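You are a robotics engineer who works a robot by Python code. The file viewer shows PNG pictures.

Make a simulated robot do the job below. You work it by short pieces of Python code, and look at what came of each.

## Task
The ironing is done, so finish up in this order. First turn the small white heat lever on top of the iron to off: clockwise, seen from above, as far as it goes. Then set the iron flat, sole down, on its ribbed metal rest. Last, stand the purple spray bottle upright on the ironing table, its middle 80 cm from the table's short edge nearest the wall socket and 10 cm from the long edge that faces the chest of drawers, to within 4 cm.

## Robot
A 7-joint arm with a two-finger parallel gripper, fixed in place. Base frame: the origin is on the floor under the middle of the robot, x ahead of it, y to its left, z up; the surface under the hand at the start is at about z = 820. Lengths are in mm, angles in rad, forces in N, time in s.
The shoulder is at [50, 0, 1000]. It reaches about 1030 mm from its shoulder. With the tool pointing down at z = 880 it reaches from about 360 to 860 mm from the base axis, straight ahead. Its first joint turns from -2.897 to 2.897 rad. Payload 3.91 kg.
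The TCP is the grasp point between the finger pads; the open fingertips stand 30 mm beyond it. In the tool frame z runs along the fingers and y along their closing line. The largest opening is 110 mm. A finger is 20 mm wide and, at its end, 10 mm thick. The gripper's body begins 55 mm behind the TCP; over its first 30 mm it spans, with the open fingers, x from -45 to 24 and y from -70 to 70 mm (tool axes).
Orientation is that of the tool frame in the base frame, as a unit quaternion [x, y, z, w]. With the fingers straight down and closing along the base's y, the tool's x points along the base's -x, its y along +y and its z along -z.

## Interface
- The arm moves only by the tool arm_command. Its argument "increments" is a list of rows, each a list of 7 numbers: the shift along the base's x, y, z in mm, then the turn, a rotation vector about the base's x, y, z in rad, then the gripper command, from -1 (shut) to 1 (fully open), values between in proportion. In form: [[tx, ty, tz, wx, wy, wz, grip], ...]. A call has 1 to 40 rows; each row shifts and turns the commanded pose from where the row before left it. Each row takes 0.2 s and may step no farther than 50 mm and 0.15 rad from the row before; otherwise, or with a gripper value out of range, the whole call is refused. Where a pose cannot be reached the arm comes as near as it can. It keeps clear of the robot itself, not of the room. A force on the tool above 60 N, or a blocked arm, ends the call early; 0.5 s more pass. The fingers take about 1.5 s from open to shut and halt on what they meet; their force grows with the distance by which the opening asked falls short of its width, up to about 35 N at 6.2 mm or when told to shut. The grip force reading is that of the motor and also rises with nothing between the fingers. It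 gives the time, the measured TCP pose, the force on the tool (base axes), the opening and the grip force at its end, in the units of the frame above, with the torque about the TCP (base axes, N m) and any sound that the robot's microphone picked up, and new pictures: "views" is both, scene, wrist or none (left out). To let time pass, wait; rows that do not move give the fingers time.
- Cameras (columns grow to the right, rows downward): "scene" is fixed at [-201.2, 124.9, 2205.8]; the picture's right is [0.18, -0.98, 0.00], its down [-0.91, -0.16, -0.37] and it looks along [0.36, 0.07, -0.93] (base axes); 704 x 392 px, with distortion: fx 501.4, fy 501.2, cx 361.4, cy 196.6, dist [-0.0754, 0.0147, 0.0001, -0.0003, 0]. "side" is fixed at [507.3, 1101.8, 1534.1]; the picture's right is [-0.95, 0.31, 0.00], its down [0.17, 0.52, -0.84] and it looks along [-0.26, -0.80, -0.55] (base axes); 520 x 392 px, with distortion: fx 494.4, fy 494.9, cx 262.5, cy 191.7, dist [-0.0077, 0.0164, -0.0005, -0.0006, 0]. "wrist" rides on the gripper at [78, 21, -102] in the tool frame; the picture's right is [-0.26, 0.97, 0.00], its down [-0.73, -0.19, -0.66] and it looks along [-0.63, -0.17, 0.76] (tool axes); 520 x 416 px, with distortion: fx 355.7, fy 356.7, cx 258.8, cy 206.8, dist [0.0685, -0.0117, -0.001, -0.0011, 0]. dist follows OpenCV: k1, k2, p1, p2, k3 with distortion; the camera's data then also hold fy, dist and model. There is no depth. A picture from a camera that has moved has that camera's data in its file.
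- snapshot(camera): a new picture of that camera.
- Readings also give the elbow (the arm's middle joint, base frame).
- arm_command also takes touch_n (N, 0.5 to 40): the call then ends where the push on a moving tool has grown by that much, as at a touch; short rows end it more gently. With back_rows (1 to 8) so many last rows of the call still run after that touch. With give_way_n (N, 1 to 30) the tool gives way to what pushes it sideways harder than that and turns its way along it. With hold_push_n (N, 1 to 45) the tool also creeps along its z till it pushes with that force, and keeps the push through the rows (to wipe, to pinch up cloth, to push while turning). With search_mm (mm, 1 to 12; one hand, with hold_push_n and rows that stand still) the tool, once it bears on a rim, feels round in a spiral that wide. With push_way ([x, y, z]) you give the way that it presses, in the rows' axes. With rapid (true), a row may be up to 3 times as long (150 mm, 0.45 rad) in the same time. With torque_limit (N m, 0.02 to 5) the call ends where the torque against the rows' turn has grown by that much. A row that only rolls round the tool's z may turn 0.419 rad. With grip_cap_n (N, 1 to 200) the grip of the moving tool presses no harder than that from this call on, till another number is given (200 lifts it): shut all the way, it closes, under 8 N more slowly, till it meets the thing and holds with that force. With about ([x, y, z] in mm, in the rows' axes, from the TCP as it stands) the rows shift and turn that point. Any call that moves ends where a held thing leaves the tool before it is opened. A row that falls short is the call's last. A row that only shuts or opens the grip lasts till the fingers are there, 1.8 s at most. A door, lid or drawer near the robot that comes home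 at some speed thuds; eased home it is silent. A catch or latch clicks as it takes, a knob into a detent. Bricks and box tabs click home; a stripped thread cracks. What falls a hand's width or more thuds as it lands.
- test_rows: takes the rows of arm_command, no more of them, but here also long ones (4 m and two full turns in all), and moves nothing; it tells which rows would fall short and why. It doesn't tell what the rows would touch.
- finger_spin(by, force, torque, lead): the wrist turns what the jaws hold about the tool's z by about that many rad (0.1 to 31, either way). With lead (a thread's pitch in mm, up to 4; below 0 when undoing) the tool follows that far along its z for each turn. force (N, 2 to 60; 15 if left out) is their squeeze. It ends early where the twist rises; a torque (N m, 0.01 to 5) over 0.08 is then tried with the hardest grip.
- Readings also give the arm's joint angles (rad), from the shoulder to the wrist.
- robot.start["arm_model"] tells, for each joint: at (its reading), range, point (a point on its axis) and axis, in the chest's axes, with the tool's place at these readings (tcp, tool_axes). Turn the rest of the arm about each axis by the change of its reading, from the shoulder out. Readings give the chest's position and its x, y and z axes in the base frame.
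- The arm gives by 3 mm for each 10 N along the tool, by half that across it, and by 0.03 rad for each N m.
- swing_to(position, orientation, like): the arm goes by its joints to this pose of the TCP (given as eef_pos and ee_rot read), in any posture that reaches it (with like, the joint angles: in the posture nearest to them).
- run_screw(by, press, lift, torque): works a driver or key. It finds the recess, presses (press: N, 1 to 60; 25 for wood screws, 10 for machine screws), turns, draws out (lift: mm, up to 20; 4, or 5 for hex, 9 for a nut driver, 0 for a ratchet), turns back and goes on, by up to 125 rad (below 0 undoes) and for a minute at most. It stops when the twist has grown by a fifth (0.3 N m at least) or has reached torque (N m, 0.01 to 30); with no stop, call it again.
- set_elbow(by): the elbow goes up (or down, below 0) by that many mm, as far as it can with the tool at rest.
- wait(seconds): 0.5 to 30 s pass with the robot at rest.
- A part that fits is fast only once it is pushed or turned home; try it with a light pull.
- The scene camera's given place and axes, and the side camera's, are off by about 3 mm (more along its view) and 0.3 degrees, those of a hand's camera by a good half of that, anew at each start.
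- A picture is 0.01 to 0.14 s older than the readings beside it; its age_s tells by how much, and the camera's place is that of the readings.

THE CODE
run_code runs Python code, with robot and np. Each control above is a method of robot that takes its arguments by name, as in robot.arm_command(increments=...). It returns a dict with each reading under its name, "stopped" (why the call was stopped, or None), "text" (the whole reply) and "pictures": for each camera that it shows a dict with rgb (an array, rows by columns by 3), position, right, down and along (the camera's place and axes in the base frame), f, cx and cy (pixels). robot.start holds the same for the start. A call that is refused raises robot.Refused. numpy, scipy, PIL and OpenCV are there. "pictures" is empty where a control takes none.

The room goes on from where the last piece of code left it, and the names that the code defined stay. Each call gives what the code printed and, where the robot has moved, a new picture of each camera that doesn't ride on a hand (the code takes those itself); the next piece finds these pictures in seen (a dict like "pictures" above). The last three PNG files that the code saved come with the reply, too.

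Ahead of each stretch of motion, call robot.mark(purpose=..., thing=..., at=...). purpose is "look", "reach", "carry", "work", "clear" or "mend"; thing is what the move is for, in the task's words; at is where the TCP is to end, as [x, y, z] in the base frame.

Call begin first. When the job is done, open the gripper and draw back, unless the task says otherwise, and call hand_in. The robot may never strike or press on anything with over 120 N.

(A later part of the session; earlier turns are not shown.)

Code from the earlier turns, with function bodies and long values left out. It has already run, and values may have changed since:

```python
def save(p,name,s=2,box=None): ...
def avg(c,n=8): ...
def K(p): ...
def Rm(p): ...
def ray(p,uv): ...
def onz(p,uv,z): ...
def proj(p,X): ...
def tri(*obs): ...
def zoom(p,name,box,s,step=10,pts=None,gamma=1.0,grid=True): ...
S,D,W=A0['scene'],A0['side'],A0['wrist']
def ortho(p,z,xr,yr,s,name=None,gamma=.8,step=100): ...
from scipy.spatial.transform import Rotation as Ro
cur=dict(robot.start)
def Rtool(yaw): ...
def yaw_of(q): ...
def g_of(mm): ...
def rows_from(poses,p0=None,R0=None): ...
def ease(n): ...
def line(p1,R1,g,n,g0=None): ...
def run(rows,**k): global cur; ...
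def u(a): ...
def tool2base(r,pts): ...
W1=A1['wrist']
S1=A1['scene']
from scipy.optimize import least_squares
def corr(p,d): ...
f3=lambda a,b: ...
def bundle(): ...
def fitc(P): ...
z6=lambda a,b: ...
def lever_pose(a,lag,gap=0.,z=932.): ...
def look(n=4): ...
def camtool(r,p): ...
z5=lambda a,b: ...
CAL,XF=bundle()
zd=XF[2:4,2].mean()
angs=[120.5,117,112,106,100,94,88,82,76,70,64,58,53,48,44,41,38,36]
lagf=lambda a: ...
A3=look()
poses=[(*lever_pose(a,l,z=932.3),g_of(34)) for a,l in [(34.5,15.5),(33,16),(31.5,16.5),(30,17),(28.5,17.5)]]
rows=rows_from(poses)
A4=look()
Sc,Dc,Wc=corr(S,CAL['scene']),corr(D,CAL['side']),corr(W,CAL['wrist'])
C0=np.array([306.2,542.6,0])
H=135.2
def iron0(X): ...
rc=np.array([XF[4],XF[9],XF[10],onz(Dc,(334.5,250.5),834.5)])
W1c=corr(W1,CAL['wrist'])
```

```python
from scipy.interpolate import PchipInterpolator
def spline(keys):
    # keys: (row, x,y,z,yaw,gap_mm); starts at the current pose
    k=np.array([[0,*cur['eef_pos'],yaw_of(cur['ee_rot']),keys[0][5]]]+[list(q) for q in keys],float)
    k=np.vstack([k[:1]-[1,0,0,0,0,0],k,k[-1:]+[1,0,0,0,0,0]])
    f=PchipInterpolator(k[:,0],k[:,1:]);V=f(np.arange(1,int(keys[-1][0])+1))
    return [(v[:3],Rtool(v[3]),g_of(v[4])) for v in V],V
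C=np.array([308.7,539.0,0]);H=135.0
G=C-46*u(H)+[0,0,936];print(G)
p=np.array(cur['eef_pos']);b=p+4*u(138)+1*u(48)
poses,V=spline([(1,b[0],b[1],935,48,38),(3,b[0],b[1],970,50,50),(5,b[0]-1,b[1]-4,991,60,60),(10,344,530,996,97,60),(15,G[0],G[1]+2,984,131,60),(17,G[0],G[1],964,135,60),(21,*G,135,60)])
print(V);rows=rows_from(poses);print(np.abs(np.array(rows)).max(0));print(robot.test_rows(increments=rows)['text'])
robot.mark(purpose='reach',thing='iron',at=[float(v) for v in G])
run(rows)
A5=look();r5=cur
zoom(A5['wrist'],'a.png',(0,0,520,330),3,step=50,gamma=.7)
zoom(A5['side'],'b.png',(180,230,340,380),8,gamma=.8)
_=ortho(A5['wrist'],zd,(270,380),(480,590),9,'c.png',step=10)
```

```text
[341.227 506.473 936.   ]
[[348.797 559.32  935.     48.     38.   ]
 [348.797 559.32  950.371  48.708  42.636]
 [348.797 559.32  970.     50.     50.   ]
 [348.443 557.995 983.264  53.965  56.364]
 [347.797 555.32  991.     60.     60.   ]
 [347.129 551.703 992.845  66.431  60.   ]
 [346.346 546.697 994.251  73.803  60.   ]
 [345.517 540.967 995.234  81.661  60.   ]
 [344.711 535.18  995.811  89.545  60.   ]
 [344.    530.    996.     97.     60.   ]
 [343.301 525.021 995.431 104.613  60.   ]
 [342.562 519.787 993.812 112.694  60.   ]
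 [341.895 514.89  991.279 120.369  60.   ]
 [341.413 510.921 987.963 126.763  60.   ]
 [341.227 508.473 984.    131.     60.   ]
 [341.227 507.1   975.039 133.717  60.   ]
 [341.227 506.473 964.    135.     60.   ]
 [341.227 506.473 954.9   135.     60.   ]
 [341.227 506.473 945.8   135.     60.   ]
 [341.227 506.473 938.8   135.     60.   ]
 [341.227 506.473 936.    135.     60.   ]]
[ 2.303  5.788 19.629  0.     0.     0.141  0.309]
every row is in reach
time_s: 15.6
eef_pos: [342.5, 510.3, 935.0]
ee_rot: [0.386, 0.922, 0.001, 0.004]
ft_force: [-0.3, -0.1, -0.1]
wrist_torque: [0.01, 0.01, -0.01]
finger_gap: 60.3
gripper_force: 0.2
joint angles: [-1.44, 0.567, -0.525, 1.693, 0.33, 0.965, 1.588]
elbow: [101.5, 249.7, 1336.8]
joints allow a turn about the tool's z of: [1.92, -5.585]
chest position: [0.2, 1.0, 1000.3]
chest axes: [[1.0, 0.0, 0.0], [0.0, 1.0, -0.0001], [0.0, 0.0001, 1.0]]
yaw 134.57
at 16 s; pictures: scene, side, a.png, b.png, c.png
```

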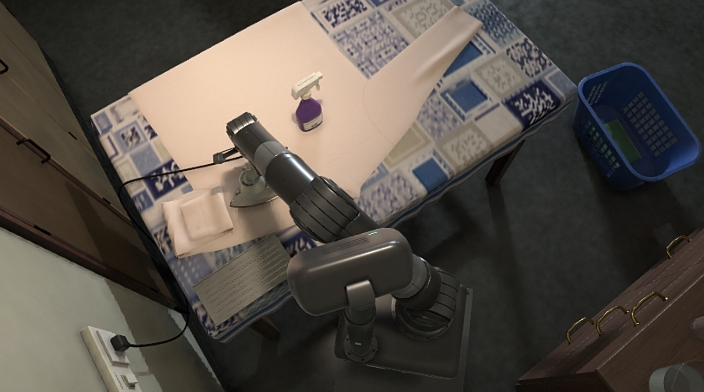

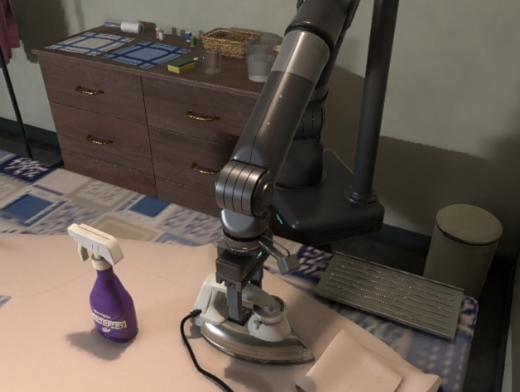

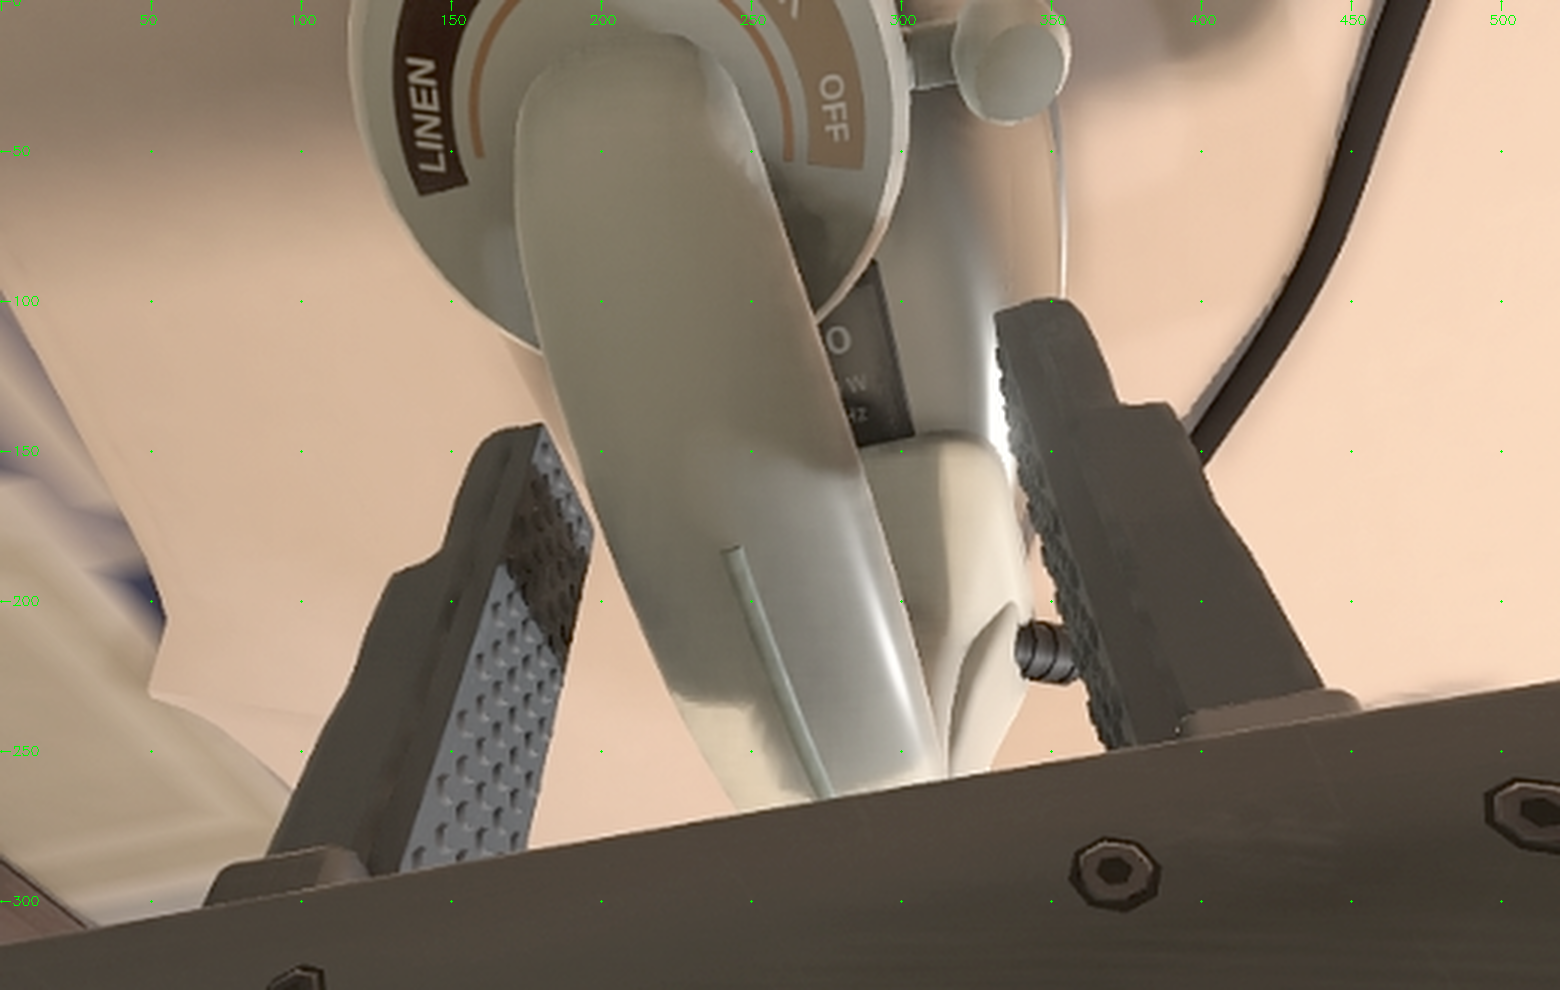

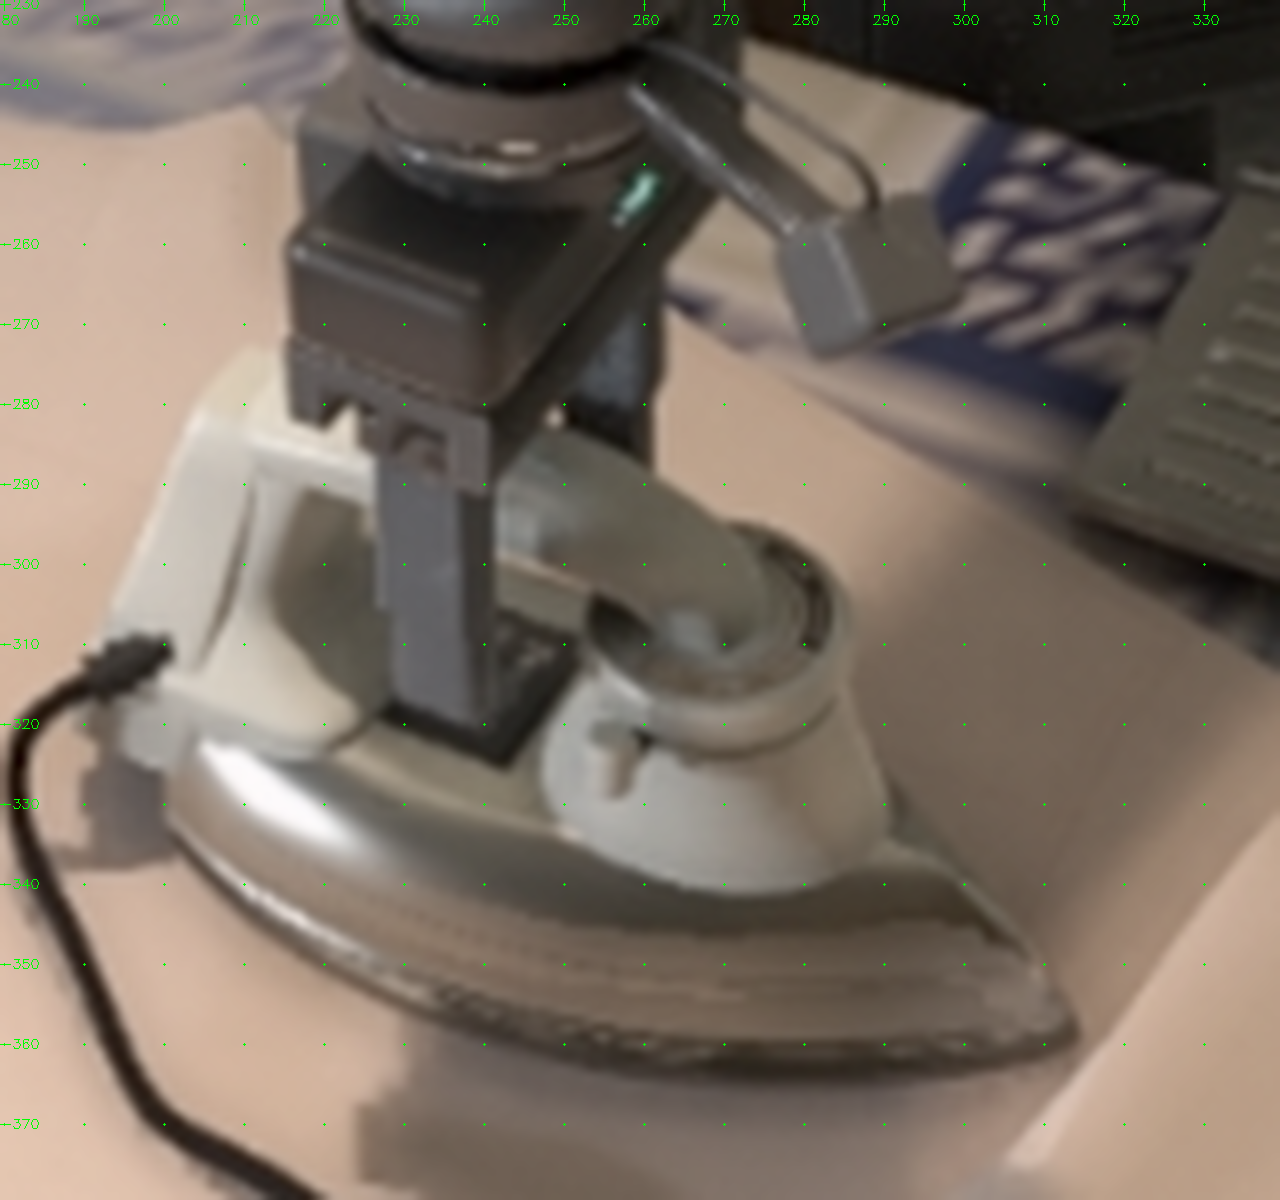

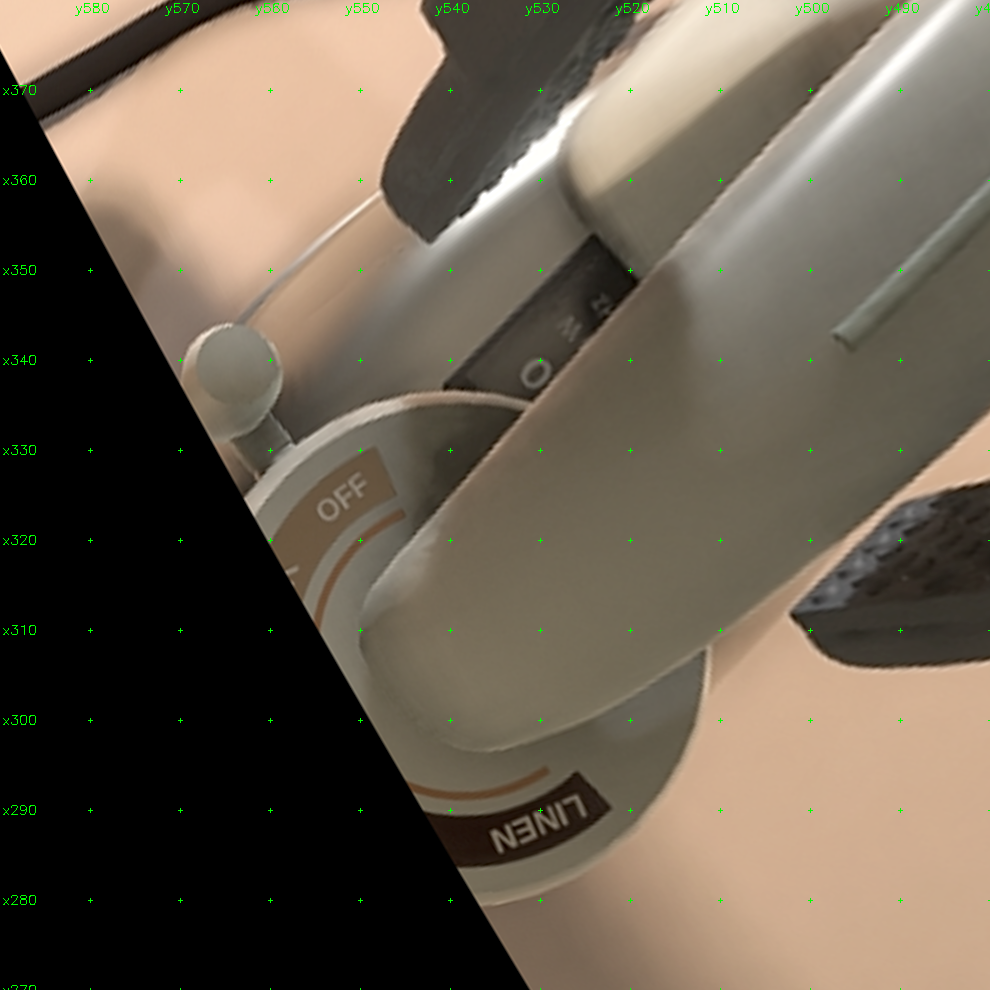

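```python
w=A5['wrist'];g1=onz(w,f3(731,548),940.3);g2=onz(w,f3(825,795),941);print(g1,g2,np.degrees(np.arctan2(*(g1-g2)[[1,0]])))
p=np.array(cur['eef_pos']);lat=((g1+g2)/2-p)@u(H+90);print('lat',lat)
d=lat*u(H+90)
robot.mark(purpose='reach',thing='iron',at=[float(v) for v in p+d])
run([[d[0]*.6,d[1]*.6,0,0,0,0.003,g_of(48)],[d[0]*.4,d[1]*.4,0,0,0,0.003,g_of(36)],[0,0,0,0,0,0,-1]])
A6=look();r6=cur
zoom(A6['wrist'],'a.png',(0,0,520,330),3,step=50,gamma=.7)
```

```text
[333.66 513.44 940.3 ] [364.343 483.081 941.   ] 135.303953765508
lat 3.9161208328779993
time_s: 16.7
eef_pos: [340.2, 505.8, 934.7]
ee_rot: [0.382, 0.924, 0.002, 0.003]
ft_force: [0.8, 1.2, 0.5]
wrist_torque: [-0.02, 0.04, -0.03]
finger_gap: 31.9
gripper_force: 35.1
joint angles: [-1.442, 0.559, -0.524, 1.709, 0.326, 0.958, 1.581]
elbow: [103.8, 248.9, 1337.7]
joints allow a turn about the tool's z of: [1.92, -5.585]
chest position: [0.2, 1.0, 1000.3]
chest axes: [[1.0, 0.0, 0.0], [0.0, 1.0, -0.0001], [0.0, 0.0001, 1.0]]
yaw 135.08
at 17 s; pictures: scene, side, a.png
```

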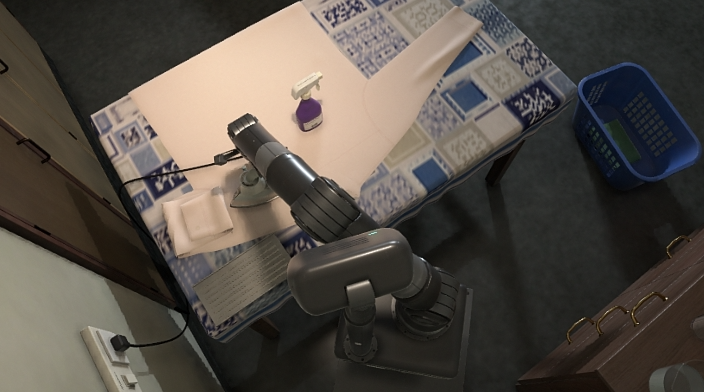

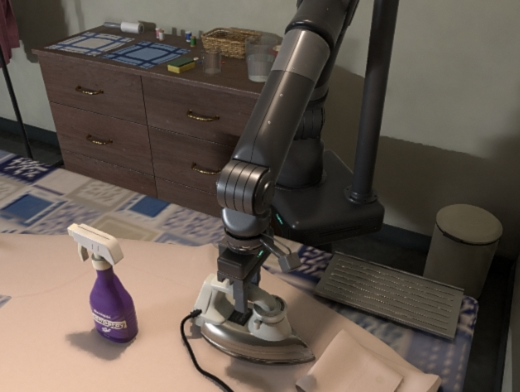

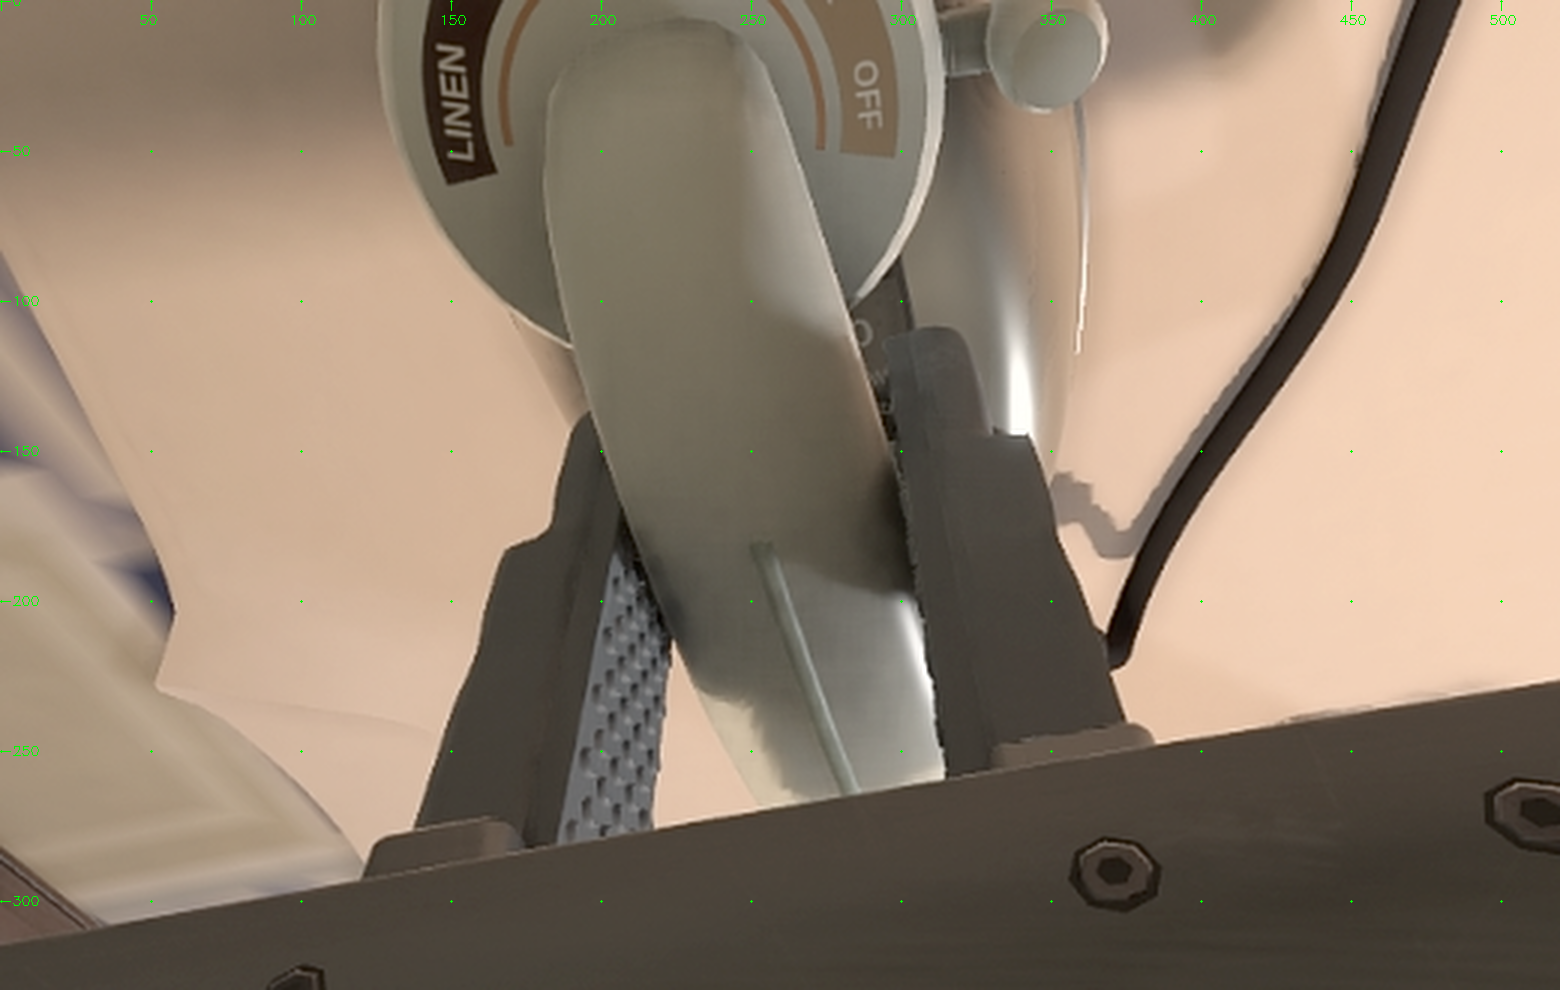

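```python
RC=np.array([45.1,496.2,0]);T=RC-24*u(136)
p=np.array(cur['eef_pos'])
mid=lambda s:(p+(T-p)*s)[:2]
poses,V=spline([(2,*p[:2],950,135.1,0),(5,*mid(.04),1000,135.2,0),(11,*mid(.5),1030,135.6,0),(17,*mid(.96),1005,136,0),(21,*T[:2],972,136,0)])
rows=rows_from(poses);print(V);print(np.abs(np.array(rows)).max(0));t=robot.test_rows(increments=rows+[[0,0,-30,0,0,0,-1]])['text'];print(t)
if t.startswith('every'):
    robot.mark(purpose='carry',thing='iron',at=[float(T[0]),float(T[1]),945.])
    run(rows)
    A7=look();r7=cur
    zoom(A7['wrist'],'a.png',(0,0,520,330),3,step=50,gamma=.7,pts=rc)
    zoom(A7['side'],'b.png',(290,170,500,370),6,gamma=.7,pts=rc)
    zoom(A7['scene'],'c.png',(110,160,330,370),6,gamma=.7,pts=rc)
```

```text
[[ 340.2    505.8    939.792  135.084    0.   ]
 [ 340.2    505.8    950.     135.1      0.   ]
 [ 338.62   505.651  965.693  135.124    0.   ]
 [ 334.569  505.268  985.675  135.159    0.   ]
 [ 329.087  504.749 1000.     135.2      0.   ]
 [ 318.513  503.749 1007.904  135.25     0.   ]
 [ 300.216  502.019 1015.051  135.312    0.   ]
 [ 276.77   499.802 1021.136  135.382    0.   ]
 [ 250.749  497.342 1025.859  135.456    0.   ]
 [ 224.728  494.881 1028.914  135.53     0.   ]
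 [ 201.282  492.664 1030.     135.6      0.   ]
 [ 177.672  490.432 1028.934  135.676    0.   ]
 [ 151.292  487.937 1026.035  135.763    0.   ]
 [ 124.911  485.443 1021.746  135.85     0.   ]
 [ 101.301  483.21  1016.514  135.926    0.   ]
 [  83.233  481.502 1010.783  135.98     0.   ]
 [  73.478  480.579 1005.     136.       0.   ]
 [  69.111  480.166  996.659  136.       0.   ]
 [  65.583  479.833  985.669  136.       0.   ]
 [  63.224  479.609  976.095  136.       0.   ]
 [  62.364  479.528  972.     136.       0.   ]]
[26.381  2.495 19.982  0.001  0.007  0.002  1.   ]
every row is in reach
time_s: 21.4
eef_pos: [61.8, 477.7, 971.5]
ee_rot: [0.376, 0.926, -0.004, -0.003]
ft_force: [0.6, -0.2, -13.2]
wrist_torque: [0.04, 0.1, -0.03]
finger_gap: 31.7
gripper_force: 35.1
joint angles: [-1.955, 0.278, -0.473, 1.995, 0.168, 0.909, 2.164]
elbow: [13.6, 145.6, 1394.3]
joints allow a turn about the tool's z of: [0.175, -5.411]
chest position: [0.2, 1.2, 1000.3]
chest axes: [[1.0, 0.0, 0.0], [0.0, 1.0, -0.0003], [0.0, 0.0003, 1.0]]
yaw 135.8
at 22 s; pictures: scene, side, a.png, b.png, c.png
```

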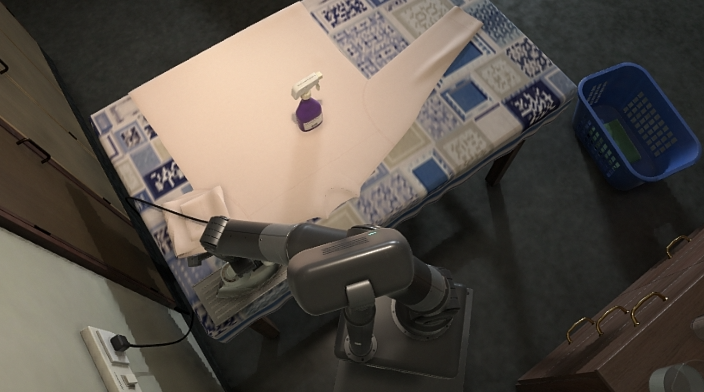

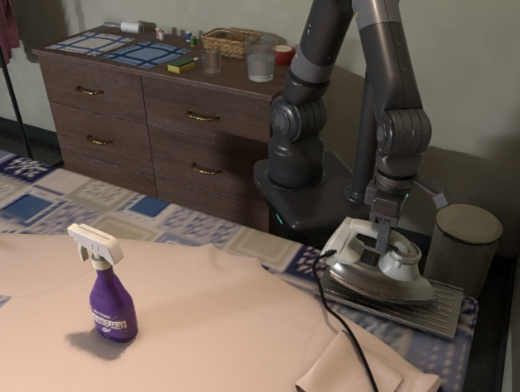

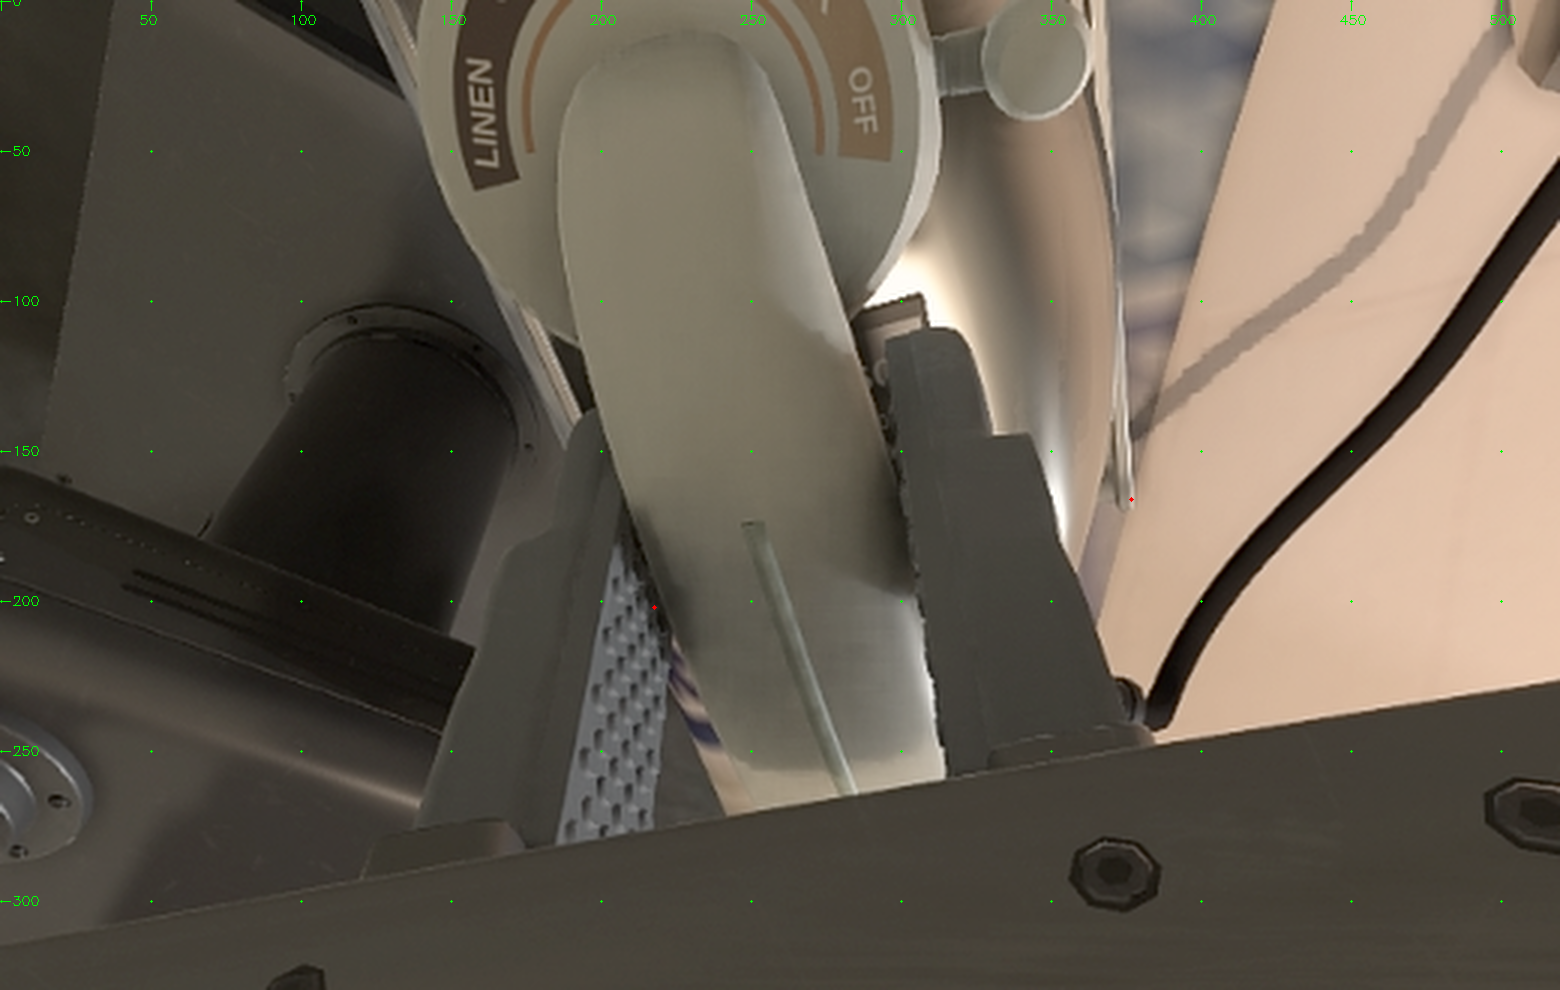

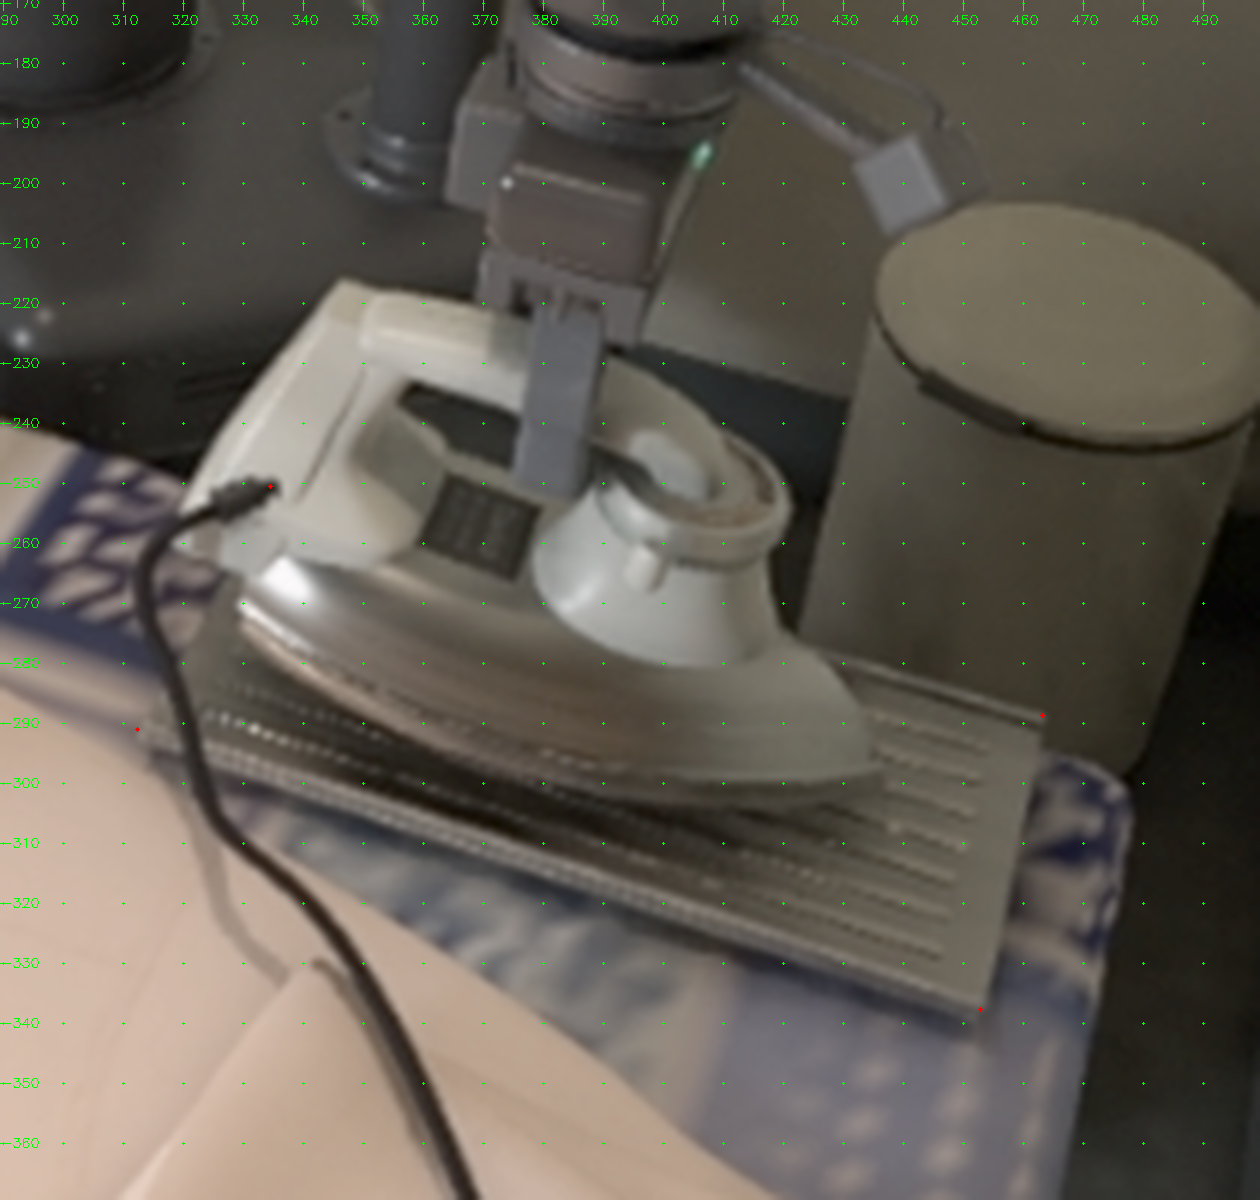

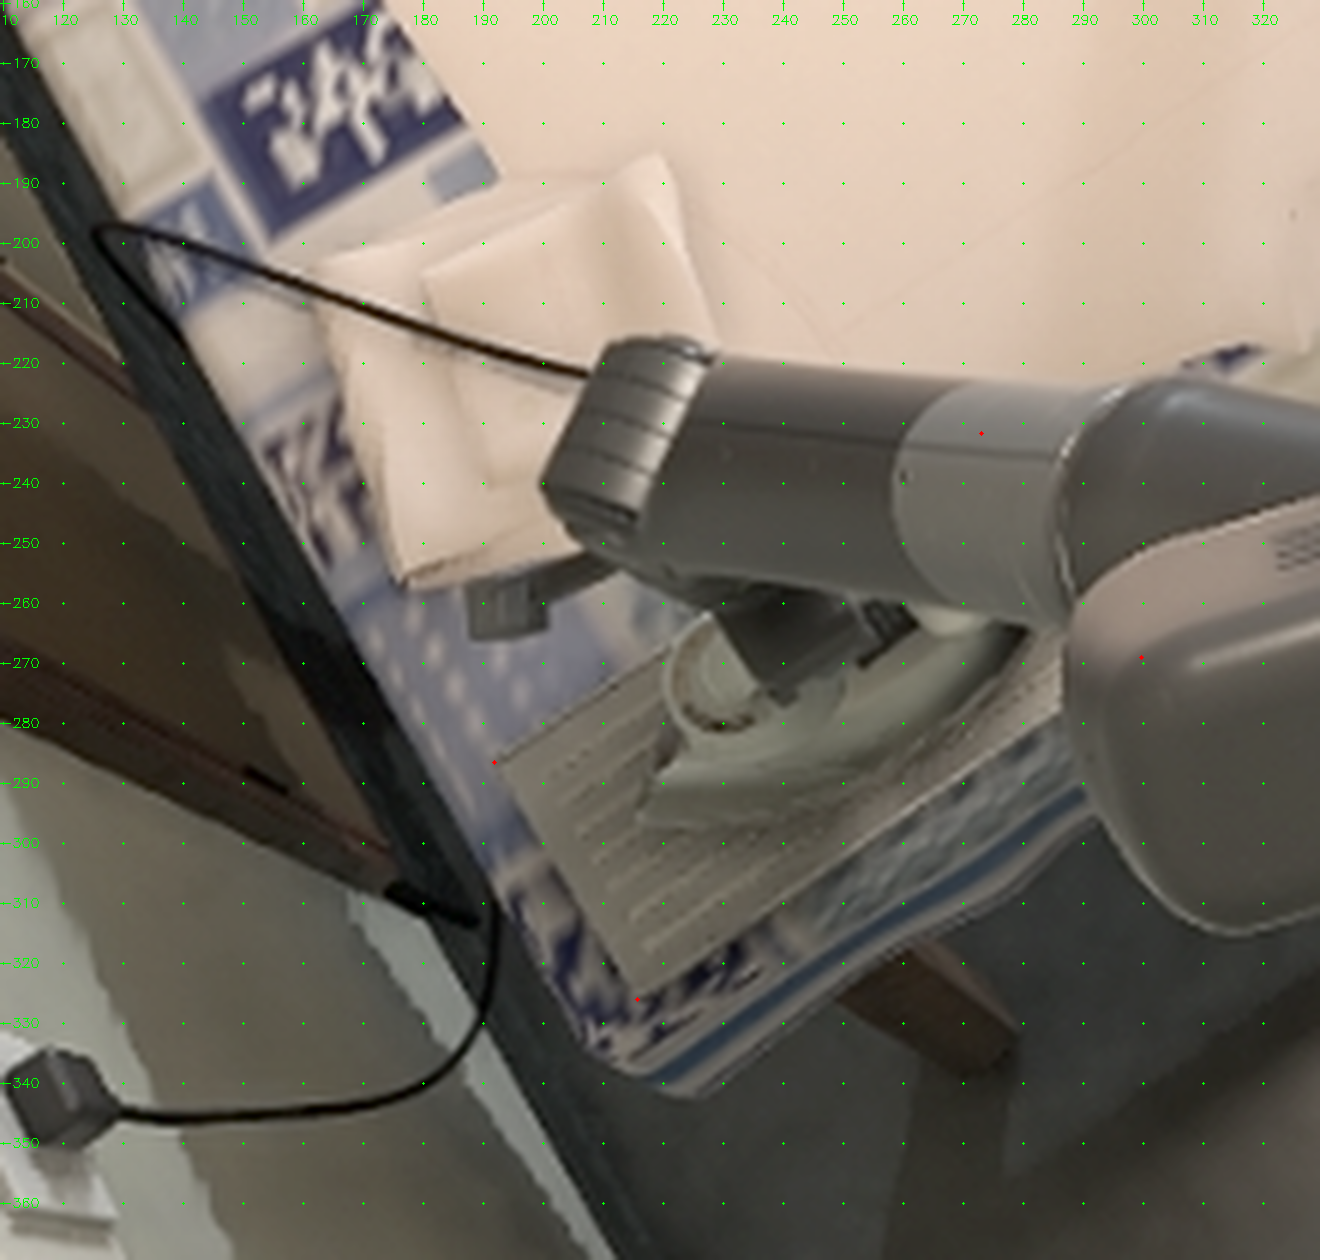

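```python
tipn=tri((A7['scene'],(215.7,296.3)),(A7['side'],(436.7,298.3)));print(tipn)
# points on the iron as it stood when gripped
w6=A6['wrist'];d6=A5['side'];sh=np.array([2.5,-3.7,0])
obs=[(onz(w6,f3(762,542),940.3),A7['wrist'],f3(752,522)),
(onz(w6,f3(447,185),zd),A7['wrist'],f3(474,191)),(onz(w6,f3(497,174),zd),A7['wrist'],f3(520,181)),
(onz(w6,f3(895,157),zd),A7['wrist'],f3(890,161)),(onz(w6,f3(840,152),zd),A7['wrist'],f3(838,156)),
(XF[8]+sh,A7['side'],(436.7,298.3)),(XF[8]+sh,A7['scene'],(215.7,296.3)),
(onz(Dc,(202.7,333),827)+sh,A7['side'],(328.7,271.5)),
(XF[5]+sh,A7['side'],(364.3,248.7)),(onz(Dc,(229.3,320.8),866)+sh,A7['side'],(359.3,260.5)),(onz(Dc,(245,327.2),866)+sh,A7['side'],(375.3,266.3))]
P6=np.array(r6['eef_pos'])
def res(v): return np.concatenate([proj(p,Ro.from_rotvec(v[3:]).apply(X-P6)+v[:3])[0]-uv for X,p,uv in obs])
so=least_squares(res,np.r_[r7['eef_pos'],0,0,0],x_scale='jac');v=so.x;print(v,so.fun)
print('roll,pitch(nose down +),yaw deg',np.degrees([v[3:]@u(H),v[3:]@u(H+90),v[5]]))
Ri=Ro.from_rotvec(v[3:])
def restc(X): d=X-RC;return np.array([d@u(136),d@u(226),X[2]])
for s_,l in [(87,0),(-45,57),(-45,-57),(-120,40),(-120,-40)]:
    print(s_,l,restc(Ri.apply(C+s_*u(H)+l*u(H+90)+[0,0,821]-P6)+v[:3]))
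print('tool turn',np.degrees((Ro.from_quat(r7['ee_rot'])*Ro.from_quat(r6['ee_rot']).inv()).as_rotvec()))
```

```text
(array([-22.01 , 559.244, 849.929]), [0.3, 0.3])
[ 62.745 478.992 970.194  -0.071  -0.112   0.041] [ 0.871  0.266 -0.504  0.211 -0.644 -0.121  0.022 -0.131 -0.201  0.07
  0.047  1.957 -0.265 -0.407 -0.144 -0.148  0.043 -0.063 -0.543  0.238
 -0.65   0.749]
roll,pitch(nose down +),yaw deg [-1.665  7.434  2.343]
87 0 [ 92.279  -1.554 840.281]
-45 57 [-40.008  52.56  855.931]
-45 -57 [-37.135 -61.364 858.931]
-120 40 [-113.926   33.953  866.124]
-120 -40 [-111.91   -45.993  868.229]
tool turn [-0.375  0.898  0.723]
at 22 s; pictures: none, as the robot has not moved
```

```python
wv=np.radians(-6.8)*u(226)+np.radians(1.3)*u(136)+np.radians(-1.0)*np.array([0,0,1.])
dz=[2,4,4.5,4.5,3.5,2.5,2,2,2,2,2,2,2]
fr=[.15,.25,.25,.2,.15]+[0]*8
rows=[[0,0,-a,*map(float,wv*f),-1] for a,f in zip(dz,fr)]
robot.mark(purpose='carry',thing='iron',at=[float(T[0]),float(T[1]),945.])
run(rows,touch_n=9)
A8=look();r8=cur
zoom(A8['wrist'],'a.png',(0,0,520,330),3,step=50,gamma=.7,pts=rc)
zoom(A8['side'],'b.png',(290,170,500,370),6,gamma=.7,pts=rc)
zoom(A8['scene'],'c.png',(170,210,320,350),8,gamma=.7,pts=rc)
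```

```text
time_s: 24.5
eef_pos: [59.9, 480.8, 948.5]
ee_rot: [0.386, 0.92, 0.009, -0.059]
ft_force: [1.1, -0.2, -11.1]
wrist_torque: [0.02, 0.05, -0.03]
finger_gap: 31.7
gripper_force: 34.4
joint angles: [-1.878, 0.286, -0.428, 2.054, 0.321, 0.799, 2.04]
elbow: [16.1, 152.5, 1392.7]
joints allow a turn about the tool's z of: [0.524, -6.283]
chest position: [0.2, 1.1, 1000.3]
chest axes: [[1.0, 0.0, 0.0], [0.0, 1.0, -0.0003], [0.0, 0.0003, 1.0]]
stopped in row 11: the force on the tool changed by as much as was asked; the commanded pose now lies on the row's line, as far along as the tool got
yaw 134.38
at 25 s; pictures: scene, side, a.png, b.png, c.png
```

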